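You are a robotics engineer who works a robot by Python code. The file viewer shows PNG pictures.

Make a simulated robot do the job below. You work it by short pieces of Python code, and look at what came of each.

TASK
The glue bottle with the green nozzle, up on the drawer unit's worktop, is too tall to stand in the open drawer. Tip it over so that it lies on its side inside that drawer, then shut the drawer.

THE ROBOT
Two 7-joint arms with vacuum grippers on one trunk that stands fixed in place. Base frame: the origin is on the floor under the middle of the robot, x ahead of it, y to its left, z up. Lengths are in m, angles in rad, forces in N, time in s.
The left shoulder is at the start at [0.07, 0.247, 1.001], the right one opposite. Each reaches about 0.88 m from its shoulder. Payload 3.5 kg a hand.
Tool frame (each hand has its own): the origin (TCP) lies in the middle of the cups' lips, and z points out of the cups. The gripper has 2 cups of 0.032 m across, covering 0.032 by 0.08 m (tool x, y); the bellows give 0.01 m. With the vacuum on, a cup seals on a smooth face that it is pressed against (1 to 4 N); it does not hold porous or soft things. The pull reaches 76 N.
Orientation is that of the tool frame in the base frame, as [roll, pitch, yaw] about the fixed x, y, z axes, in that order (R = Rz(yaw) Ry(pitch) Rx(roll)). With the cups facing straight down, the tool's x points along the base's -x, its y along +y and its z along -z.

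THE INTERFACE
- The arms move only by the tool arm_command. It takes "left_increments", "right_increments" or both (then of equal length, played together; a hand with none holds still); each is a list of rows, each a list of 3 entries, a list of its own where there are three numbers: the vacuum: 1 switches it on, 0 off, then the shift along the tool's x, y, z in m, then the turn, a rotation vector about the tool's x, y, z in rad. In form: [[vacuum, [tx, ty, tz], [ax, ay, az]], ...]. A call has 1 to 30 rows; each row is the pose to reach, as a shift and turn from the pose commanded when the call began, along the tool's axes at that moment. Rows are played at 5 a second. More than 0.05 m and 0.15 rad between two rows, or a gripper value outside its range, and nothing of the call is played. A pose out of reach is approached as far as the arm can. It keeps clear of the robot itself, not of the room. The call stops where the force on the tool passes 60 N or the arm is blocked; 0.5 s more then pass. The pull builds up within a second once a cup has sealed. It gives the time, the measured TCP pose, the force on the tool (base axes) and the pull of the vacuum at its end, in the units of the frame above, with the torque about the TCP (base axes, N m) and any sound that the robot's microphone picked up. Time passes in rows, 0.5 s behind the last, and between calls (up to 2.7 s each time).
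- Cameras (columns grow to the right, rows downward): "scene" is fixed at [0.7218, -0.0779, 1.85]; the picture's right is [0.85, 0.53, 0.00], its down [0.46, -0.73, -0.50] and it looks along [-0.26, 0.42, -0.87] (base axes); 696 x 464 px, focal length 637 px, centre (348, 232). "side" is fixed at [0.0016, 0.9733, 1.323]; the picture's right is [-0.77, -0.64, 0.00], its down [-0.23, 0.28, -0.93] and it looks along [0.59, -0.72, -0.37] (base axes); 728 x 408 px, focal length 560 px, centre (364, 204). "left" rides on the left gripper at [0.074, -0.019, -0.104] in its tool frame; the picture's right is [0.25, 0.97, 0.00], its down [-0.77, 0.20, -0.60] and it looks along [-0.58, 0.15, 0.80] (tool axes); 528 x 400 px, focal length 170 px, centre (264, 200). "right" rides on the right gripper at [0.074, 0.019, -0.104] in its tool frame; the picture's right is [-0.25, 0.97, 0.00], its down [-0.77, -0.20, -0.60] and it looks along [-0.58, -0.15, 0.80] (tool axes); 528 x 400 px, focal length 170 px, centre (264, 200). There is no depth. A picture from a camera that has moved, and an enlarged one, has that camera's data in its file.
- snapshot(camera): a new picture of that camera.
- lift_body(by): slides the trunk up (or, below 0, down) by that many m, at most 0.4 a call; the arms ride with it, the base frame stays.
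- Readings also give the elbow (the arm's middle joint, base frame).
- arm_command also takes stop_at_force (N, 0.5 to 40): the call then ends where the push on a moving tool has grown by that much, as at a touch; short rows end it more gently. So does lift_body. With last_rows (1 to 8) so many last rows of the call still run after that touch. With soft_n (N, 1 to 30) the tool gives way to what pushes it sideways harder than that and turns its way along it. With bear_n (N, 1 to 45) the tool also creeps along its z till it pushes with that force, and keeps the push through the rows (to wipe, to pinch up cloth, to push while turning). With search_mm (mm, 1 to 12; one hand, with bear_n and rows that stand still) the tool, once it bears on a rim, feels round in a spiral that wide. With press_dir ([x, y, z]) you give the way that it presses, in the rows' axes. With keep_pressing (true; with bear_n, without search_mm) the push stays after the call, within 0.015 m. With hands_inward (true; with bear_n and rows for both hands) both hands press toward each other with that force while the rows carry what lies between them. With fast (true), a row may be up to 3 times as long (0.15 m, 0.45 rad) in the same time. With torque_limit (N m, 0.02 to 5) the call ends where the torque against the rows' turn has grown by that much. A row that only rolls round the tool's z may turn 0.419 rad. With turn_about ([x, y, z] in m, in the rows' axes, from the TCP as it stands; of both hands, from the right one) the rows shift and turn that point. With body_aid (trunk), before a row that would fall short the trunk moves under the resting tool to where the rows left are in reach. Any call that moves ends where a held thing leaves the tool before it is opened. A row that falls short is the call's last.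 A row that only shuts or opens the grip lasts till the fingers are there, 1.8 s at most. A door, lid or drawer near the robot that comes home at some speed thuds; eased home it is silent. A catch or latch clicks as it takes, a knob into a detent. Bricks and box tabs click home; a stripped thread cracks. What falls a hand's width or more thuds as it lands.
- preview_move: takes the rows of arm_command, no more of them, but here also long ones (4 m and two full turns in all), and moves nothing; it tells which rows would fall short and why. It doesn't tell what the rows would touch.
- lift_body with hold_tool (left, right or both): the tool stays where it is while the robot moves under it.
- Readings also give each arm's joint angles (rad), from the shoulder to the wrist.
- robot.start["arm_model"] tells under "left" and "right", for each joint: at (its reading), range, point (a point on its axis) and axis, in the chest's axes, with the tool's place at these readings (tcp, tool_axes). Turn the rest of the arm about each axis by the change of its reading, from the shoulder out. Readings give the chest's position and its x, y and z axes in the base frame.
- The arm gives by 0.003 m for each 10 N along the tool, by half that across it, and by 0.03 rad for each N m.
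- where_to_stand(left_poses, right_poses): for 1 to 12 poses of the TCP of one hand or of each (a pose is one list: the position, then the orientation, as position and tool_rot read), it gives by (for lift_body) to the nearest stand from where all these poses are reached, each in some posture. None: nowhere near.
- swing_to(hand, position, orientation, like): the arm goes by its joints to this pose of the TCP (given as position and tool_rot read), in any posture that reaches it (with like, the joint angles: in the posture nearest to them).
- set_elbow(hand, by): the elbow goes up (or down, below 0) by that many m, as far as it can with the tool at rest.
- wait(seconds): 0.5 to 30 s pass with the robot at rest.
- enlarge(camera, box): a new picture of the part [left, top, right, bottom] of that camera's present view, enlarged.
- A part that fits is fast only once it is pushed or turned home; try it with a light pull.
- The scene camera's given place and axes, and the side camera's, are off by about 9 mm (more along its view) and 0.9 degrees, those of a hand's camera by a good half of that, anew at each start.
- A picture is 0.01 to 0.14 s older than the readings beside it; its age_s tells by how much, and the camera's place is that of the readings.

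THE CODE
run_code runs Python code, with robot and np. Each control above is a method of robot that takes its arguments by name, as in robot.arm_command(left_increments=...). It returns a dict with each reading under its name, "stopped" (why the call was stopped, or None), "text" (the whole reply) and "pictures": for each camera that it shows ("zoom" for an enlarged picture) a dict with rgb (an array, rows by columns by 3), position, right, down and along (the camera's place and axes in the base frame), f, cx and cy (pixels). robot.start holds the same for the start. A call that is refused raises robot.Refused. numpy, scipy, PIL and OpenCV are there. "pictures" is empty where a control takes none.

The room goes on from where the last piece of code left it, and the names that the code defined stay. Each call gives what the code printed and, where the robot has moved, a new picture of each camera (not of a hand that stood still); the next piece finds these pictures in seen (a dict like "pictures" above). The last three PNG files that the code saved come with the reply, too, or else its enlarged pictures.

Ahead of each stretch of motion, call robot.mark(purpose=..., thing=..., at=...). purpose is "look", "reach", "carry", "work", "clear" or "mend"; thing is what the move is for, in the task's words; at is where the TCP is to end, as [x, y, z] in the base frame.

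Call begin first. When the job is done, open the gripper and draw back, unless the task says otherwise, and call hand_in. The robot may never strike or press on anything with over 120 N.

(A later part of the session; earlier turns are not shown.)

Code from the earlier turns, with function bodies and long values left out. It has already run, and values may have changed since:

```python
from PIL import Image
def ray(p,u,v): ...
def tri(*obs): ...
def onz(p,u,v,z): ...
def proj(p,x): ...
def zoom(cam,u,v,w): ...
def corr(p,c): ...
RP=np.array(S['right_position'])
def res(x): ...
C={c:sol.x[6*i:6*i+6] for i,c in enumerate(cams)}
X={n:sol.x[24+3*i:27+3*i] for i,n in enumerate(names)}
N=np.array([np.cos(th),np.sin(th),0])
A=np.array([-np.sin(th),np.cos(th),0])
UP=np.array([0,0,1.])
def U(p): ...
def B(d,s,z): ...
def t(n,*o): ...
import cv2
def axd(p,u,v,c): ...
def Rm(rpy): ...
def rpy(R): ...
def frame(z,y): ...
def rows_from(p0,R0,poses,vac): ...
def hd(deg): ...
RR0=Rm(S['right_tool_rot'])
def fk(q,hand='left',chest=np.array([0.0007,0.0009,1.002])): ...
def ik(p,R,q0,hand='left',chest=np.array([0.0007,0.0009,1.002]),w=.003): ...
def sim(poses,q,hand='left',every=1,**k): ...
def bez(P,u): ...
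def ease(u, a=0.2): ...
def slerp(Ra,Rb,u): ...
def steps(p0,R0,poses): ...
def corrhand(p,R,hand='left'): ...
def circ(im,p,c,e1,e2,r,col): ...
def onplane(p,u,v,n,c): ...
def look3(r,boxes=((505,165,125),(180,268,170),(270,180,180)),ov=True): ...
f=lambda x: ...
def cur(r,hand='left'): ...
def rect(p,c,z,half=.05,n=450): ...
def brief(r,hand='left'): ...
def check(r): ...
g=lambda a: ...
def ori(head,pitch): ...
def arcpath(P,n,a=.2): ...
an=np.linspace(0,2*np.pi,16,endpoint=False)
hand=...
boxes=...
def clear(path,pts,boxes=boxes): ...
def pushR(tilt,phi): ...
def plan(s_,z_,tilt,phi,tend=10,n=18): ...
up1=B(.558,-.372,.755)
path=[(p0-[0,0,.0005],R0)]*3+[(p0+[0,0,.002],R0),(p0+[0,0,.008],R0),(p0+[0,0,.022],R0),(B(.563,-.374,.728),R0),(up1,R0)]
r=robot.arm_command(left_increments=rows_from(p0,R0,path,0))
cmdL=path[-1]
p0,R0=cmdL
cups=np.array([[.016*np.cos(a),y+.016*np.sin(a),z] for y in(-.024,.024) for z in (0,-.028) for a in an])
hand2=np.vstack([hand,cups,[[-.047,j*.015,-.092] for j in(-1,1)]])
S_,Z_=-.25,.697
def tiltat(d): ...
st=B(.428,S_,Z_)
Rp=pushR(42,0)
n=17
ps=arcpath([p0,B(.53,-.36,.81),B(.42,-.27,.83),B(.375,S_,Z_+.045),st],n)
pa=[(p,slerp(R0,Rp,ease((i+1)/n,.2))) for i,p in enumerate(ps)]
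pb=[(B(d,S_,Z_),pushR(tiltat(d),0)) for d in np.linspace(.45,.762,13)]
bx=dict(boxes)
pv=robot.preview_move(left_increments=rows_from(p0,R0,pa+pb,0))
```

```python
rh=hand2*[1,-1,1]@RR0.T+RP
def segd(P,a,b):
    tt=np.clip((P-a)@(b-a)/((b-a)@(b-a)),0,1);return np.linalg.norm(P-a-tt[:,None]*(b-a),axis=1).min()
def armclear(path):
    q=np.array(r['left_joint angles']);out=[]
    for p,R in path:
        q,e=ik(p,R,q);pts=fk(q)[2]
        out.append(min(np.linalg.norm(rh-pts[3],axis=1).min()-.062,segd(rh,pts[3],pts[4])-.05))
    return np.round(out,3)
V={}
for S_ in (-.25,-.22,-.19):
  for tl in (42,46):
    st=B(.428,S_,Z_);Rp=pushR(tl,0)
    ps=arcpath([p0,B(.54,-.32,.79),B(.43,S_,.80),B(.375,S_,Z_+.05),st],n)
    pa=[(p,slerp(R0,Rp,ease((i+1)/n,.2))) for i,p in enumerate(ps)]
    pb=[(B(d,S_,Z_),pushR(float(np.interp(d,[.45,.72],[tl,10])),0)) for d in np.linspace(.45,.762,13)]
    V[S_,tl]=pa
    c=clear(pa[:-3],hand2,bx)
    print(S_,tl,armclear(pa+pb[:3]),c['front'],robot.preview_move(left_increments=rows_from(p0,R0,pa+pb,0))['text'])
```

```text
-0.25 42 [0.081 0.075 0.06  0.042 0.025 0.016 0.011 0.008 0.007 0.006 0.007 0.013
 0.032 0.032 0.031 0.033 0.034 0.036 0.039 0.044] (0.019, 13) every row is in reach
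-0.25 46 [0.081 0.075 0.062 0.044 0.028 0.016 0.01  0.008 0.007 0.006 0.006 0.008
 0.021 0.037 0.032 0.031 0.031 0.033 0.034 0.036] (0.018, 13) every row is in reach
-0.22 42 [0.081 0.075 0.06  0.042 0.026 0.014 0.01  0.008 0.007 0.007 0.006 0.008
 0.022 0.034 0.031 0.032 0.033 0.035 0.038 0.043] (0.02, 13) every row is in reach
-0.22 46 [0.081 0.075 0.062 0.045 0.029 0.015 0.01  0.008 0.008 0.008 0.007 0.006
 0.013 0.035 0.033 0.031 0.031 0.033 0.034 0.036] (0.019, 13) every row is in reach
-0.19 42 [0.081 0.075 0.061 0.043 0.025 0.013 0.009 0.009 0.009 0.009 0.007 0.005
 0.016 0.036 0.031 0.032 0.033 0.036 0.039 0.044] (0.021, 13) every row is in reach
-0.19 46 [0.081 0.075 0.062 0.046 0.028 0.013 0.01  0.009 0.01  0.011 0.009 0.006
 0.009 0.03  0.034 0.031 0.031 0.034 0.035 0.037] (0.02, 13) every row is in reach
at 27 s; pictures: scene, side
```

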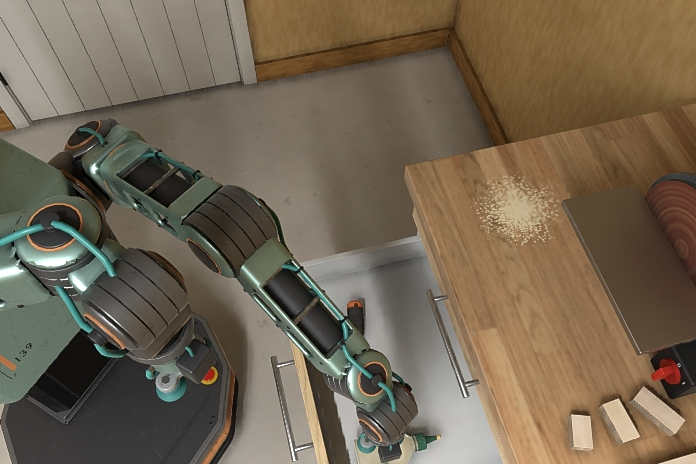

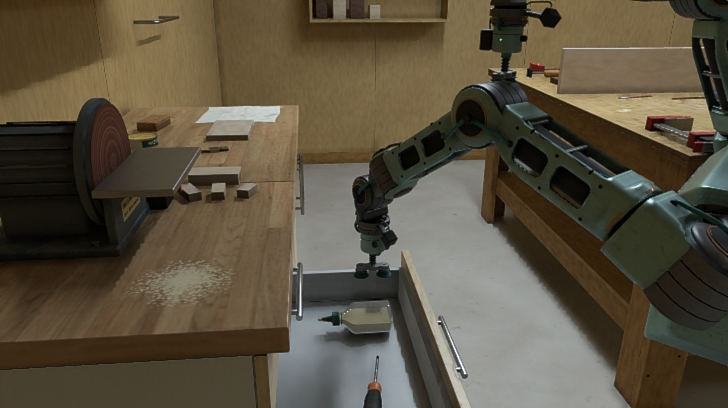

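```python
S_=-.25
st=B(.428,S_,Z_);Rp=pushR(42,0)
ps=arcpath([p0,B(.53,-.35,.805),B(.42,-.265,.82),B(.375,S_,Z_+.045),st],n)
pa=[(p,slerp(R0,Rp,ease((i+1)/n,.2))) for i,p in enumerate(ps)]
pr=[(RP+np.array([0,-.10,0])*ease((i+1)/8,.3),RR0) for i in range(n)]
print(clear(pa[:-2],hand2,bx))
kw=dict(left_increments=rows_from(p0,R0,pa,0),right_increments=rows_from(RP,RR0,pr,0))
pv=robot.preview_move(**kw);print(pv['text'])
if 'every row is in reach' in pv['text']:
    robot.mark(purpose='reach',thing='drawer',at=[float(a) for a in st])
    r=robot.arm_command(**kw);print(r['text']);cmdL=pa[-1];print(st,rpy(Rp),U(r['left_position']))
```

```text
{'top': (0.112, 0), 'cab': (0.147, 0), 'sandertable': (0.289, 0), 'sander': (0.317, 0), 'uh': (0.108, 0), 'front': (0.016, 14), 'wall': (0.128, 0), 'handle': (0.031, 14)}
every row is in reach
time_s: 32.2
left_position: [0.4789, 0.1262, 0.6985]
left_tool_rot: [-3.14, -0.837, 0.792]
left_contact_force: [0.2, -0.2, -0.3]
left_moment: [0.0, 0.01, 0.0]
left_pull: 0.1
left_joint angles: [1.969, -0.372, 0.668, 1.955, 1.304, 0.12, -1.726]
left_elbow: [0.381, 0.0963, 1.1047]
right_position: [0.4584, -0.0929, 1.1585]
right_tool_rot: [-3.139, 0.001, 3.141]
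right_contact_force: [0.0, -0.3, -0.1]
right_moment: [0.02, -0.03, -0.03]
right_pull: 0.0
right_joint angles: [2.941, -0.042, 0.578, 1.454, 0.794, -1.466, -0.216]
right_elbow: [0.1666, -0.2146, 1.3465]
left joints allow a turn about the tool's z of: [0.175, -4.712]
right joints allow a turn about the tool's z of: [3.665, -2.793]
trunk travel left (down, up): [-0.497, 0.343]
chest position: [-0.0001, 0.0007, 1.0006]
chest axes: [[1.0, 0.0, -0.0001], [0.0, 1.0, 0.0], [0.0001, 0.0, 1.0]]
[0.47915374 0.12686882 0.697     ] [ 3.14159265 -0.83775804  0.78749256] [ 0.4273 -0.2503  0.6985]
at 32 s; pictures: scene, right, left, side
```

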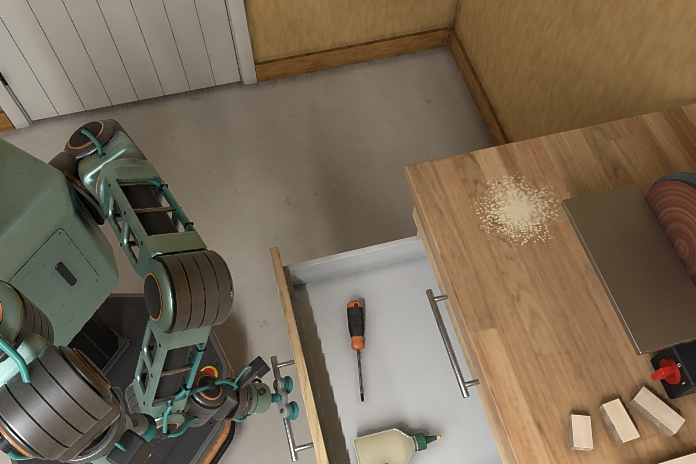

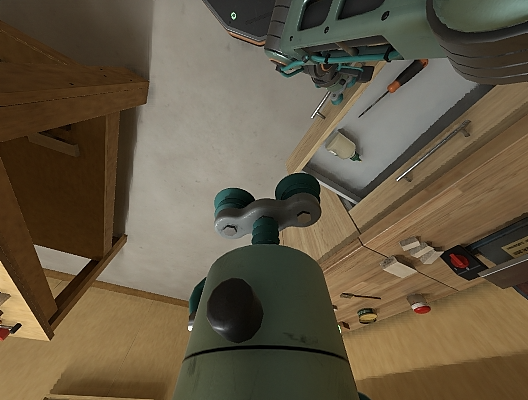

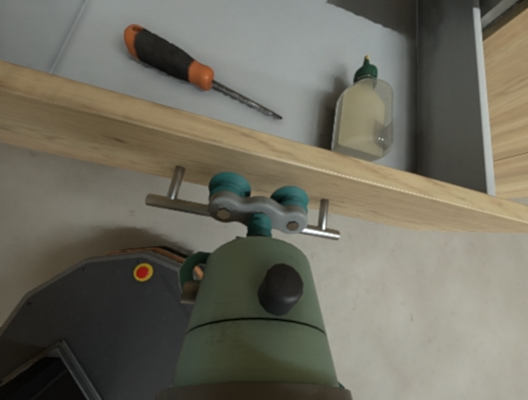

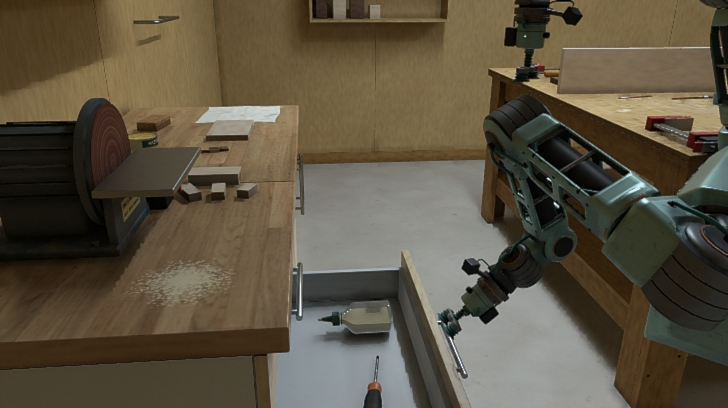

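```python
def pushpose(d):
    t_=float(np.interp(d,[.45,.70],[42,10]))
    return B(d,S_,.709-.016*np.cos(np.radians(t_))),pushR(t_,0)
p0,R0=cmdL
m=22
pb=[pushpose(.428+(.68-.428)*ease(i/m,.28)) for i in range(1,m+1)]
rows=rows_from(p0,R0,pb,0)
pv=robot.preview_move(left_increments=rows_from(p0,R0,pb+[pushpose(.72),pushpose(.765)],0));print(pv['text'])
if 'every row is in reach' in pv['text']:
    robot.mark(purpose='work',thing='drawer',at=[float(a) for a in pushpose(.755)[0]])
    r=robot.arm_command(left_increments=rows);print(r['text']);cmdL=pb[-1];print(U(r['left_position']),U(r['left_contact_force']))
```

```text
every row is in reach
time_s: 37.0
left_position: [0.6559, 0.3049, 0.6954]
left_tool_rot: [-3.132, -1.349, 0.773]
left_contact_force: [-3.4, -4.0, 1.4]
left_moment: [0.09, 0.0, -0.02]
left_pull: 0.0
left_joint angles: [1.67, -0.276, 0.093, 1.419, 1.265, 0.429, -1.96]
left_elbow: [0.4136, 0.1477, 1.0019]
right_position: [0.4579, -0.0933, 1.1585]
right_tool_rot: [-3.141, 0.001, 3.141]
right_contact_force: [0.3, 0.7, 0.3]
right_moment: [0.01, -0.03, 0.0]
right_pull: 0.0
right_joint angles: [2.941, -0.04, 0.578, 1.454, 0.794, -1.464, -0.216]
right_elbow: [0.1666, -0.2146, 1.3465]
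left joints allow a turn about the tool's z of: [1.047, -5.061]
trunk travel left (down, up): [-0.497, 0.343]
chest position: [-0.0005, 0.0003, 1.001]
chest axes: [[1.0, 0.0, 0.0003], [0.0, 1.0, 0.0005], [-0.0003, -0.0005, 1.0]]
[ 0.6789 -0.2496  0.6954] [-5.2335 -0.4133  1.4   ]
at 37 s; pictures: scene, left, side
```

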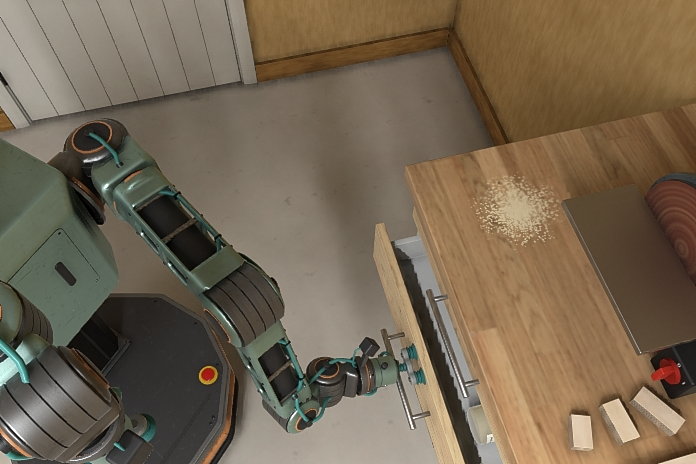

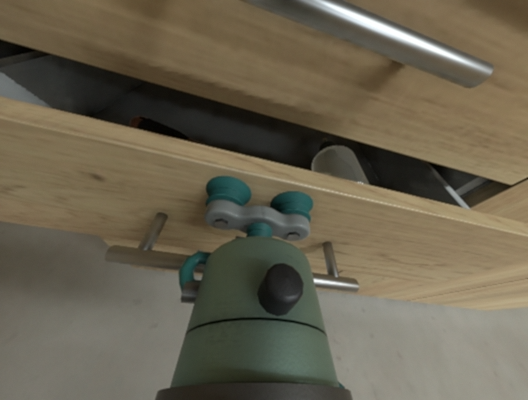

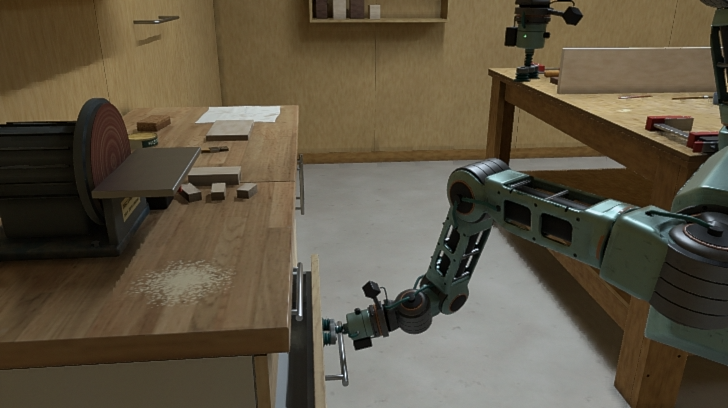

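```python
p0,R0=cmdL
ds=list(np.arange(.685,.7451,.005))+list(np.arange(.748,.7701,.0025))
pb=[pushpose(d) for d in ds]
r=robot.arm_command(left_increments=rows_from(p0,R0,pb,0),stop_at_force=9);print(r['text']);print(U(r['left_position']),U(r['left_contact_force']))
Zs=look3(r,boxes=((440,320,300),(310,310,240),(264,150,520)),ov=False)
```

```text
time_s: 41.8
left_position: [0.7117, 0.3596, 0.6938]
left_tool_rot: [-3.124, -1.398, 0.773]
left_contact_force: [-4.4, -3.6, -0.5]
left_moment: [0.02, -0.02, 0.03]
left_pull: 0.1
left_joint angles: [1.59, -0.183, -0.012, 1.166, 1.117, 0.442, -2.149]
left_elbow: [0.4227, 0.182, 0.9763]
right_position: [0.4581, -0.0932, 1.1584]
right_tool_rot: [-3.141, 0.001, 3.141]
right_contact_force: [-1.0, -1.2, -0.4]
right_moment: [0.02, -0.02, -0.01]
right_pull: 0.1
right_joint angles: [2.939, -0.04, 0.579, 1.454, 0.794, -1.464, -0.216]
right_elbow: [0.1666, -0.2146, 1.3465]
left joints allow a turn about the tool's z of: [1.047, -6.283]
trunk travel left (down, up): [-0.497, 0.343]
chest position: [0.0003, -0.0003, 1.0017]
chest axes: [[1.0, 0.0001, 0.0003], [-0.0001, 1.0, 0.0004], [-0.0003, -0.0004, 1.0]]
heard: click
stopped in row 22 (left hand): the force on the tool changed by as much as was asked; the commanded pose now lies on the row's line, as far along as the tool got
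[ 0.757  -0.2506  0.6938] [-5.6557  0.5775 -0.5   ]
at 42 s; pictures: scene, left, side, o0.png, o1.png, o2.png
```

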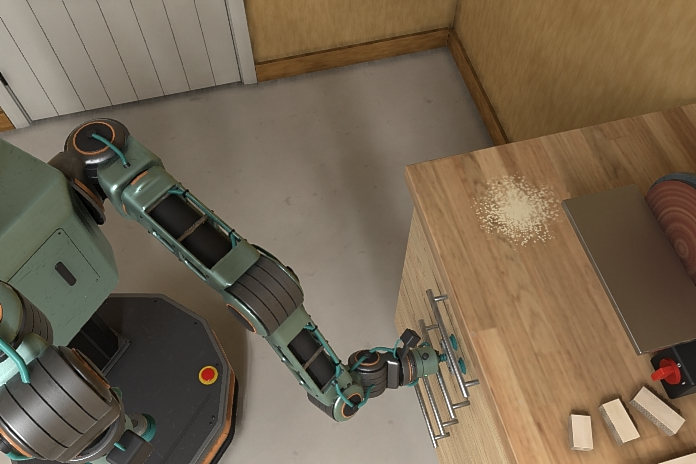

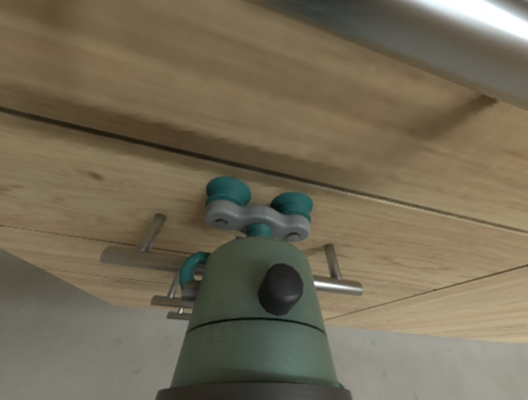

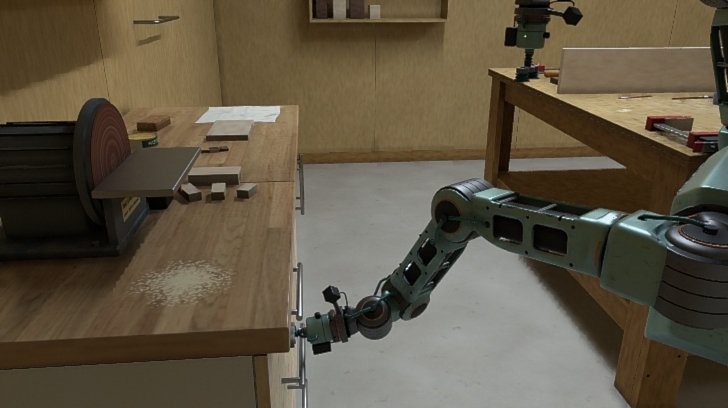

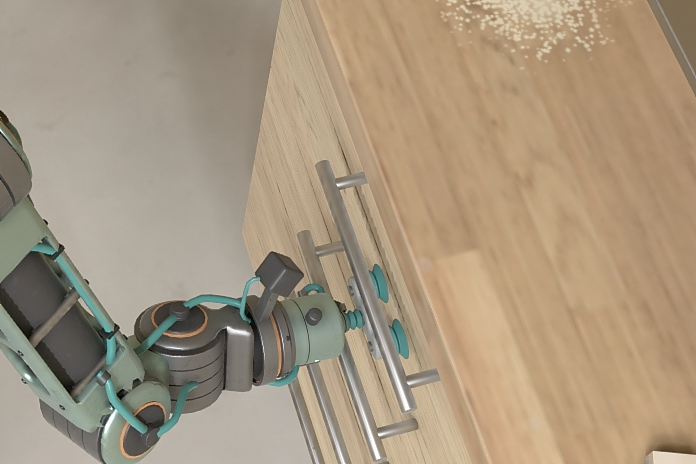

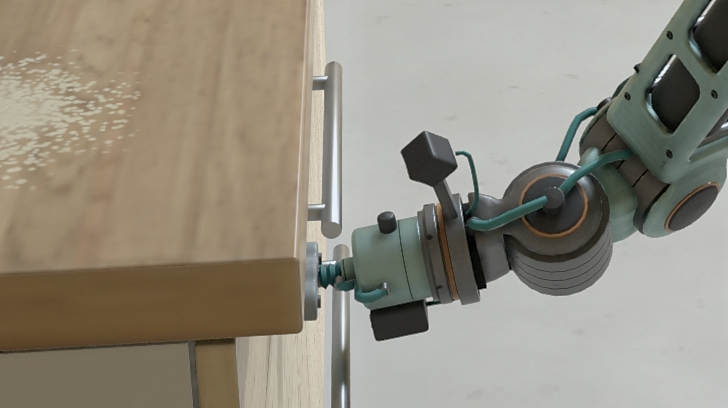

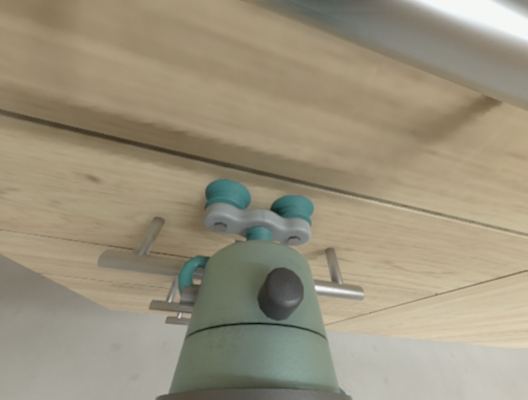

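```python
p0,R0=pushpose(.757)
end=B(.62,S_,.725)
pc=[(p0+(end-p0)*ease(i/8,.3),slerp(R0,pushR(22,0),ease(i/8,.3))) for i in range(1,9)]
rows=rows_from(p0,R0,pc,0)
pv=robot.preview_move(left_increments=rows);print(pv['text'])
if 'every row is in reach' in pv['text']:
    robot.mark(purpose='clear',thing='drawer',at=[float(a) for a in end])
    r=robot.arm_command(left_increments=rows);print(r['text'])
for i,(cam,bxx) in enumerate((('scene',(445,350,240)),('side',(300,330,270)))):
    p=corr(zoom(cam,*bxx),C[cam]);im=np.ascontiguousarray(p['rgb'].copy())
    for k in('H1','H2'):
        cv2.circle(im,tuple(int(a) for a in proj(p,X[k]+.3005*N).round()),3,(255,0,0),1)
    Image.fromarray(im).save(f'o{i}.png')
```

```text
every row is in reach
time_s: 44.0
left_position: [0.6162, 0.2649, 0.7258]
left_tool_rot: [3.138, -1.183, 0.796]
left_contact_force: [-0.3, 0.5, 0.2]
left_moment: [-0.03, 0.01, -0.03]
left_pull: 0.0
left_joint angles: [1.881, -0.283, 0.253, 1.686, 1.232, 0.346, -1.936]
left_elbow: [0.404, 0.14, 1.075]
right_position: [0.4585, -0.0929, 1.1583]
right_tool_rot: [-3.139, -0.001, 3.141]
right_contact_force: [0.0, 1.1, -0.3]
right_moment: [-0.03, 0.0, -0.01]
right_pull: 0.1
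right_joint angles: [2.941, -0.042, 0.578, 1.454, 0.794, -1.466, -0.216]
right_elbow: [0.1666, -0.2146, 1.3465]
left joints allow a turn about the tool's z of: [0.873, -4.887]
trunk travel left (down, up): [-0.497, 0.343]
chest position: [0.0007, 0.0001, 1.0013]
chest axes: [[1.0, 0.0, -0.0002], [0.0, 1.0, 0.0], [0.0002, 0.0, 1.0]]
at 44 s; pictures: scene, left, side, o0.png, o1.png
```

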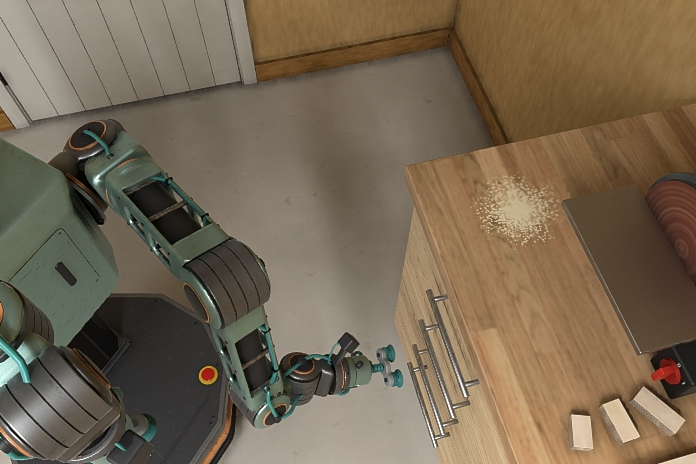

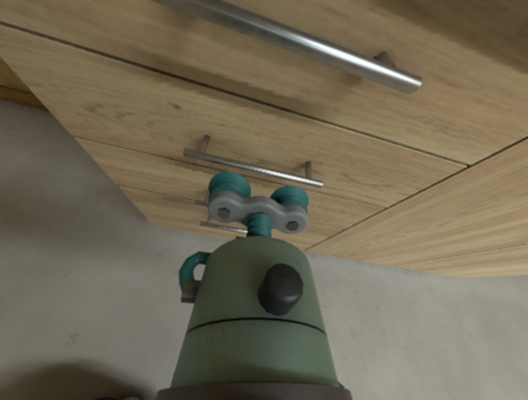

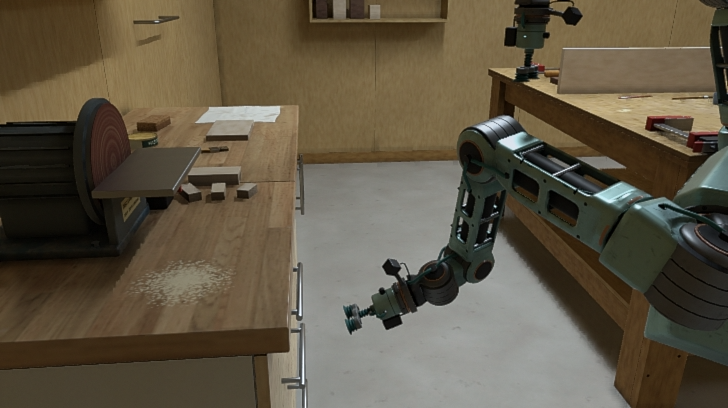

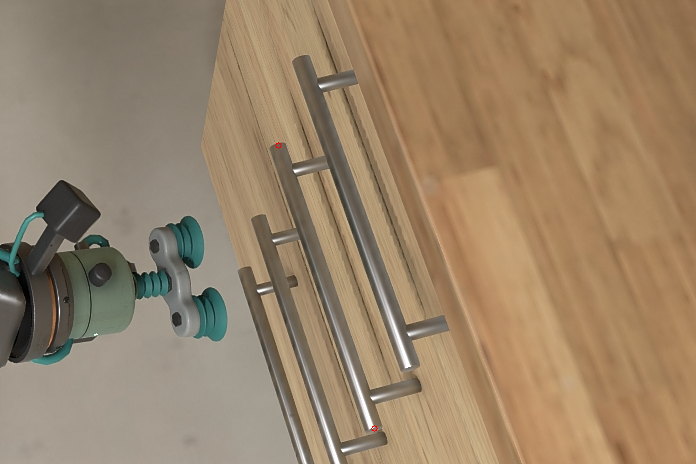

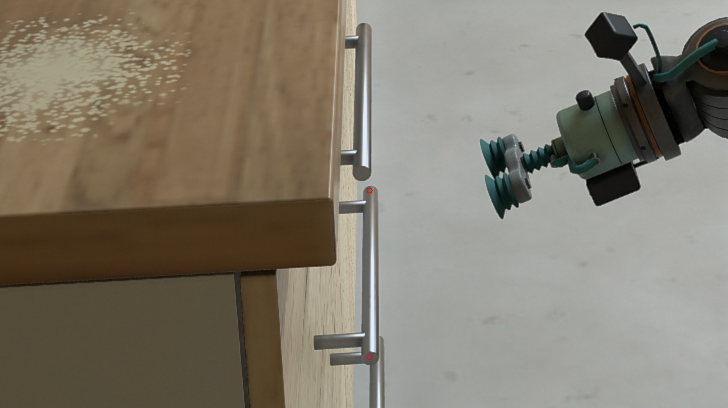

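Request:
hand_in()

```text
Handed in.
```

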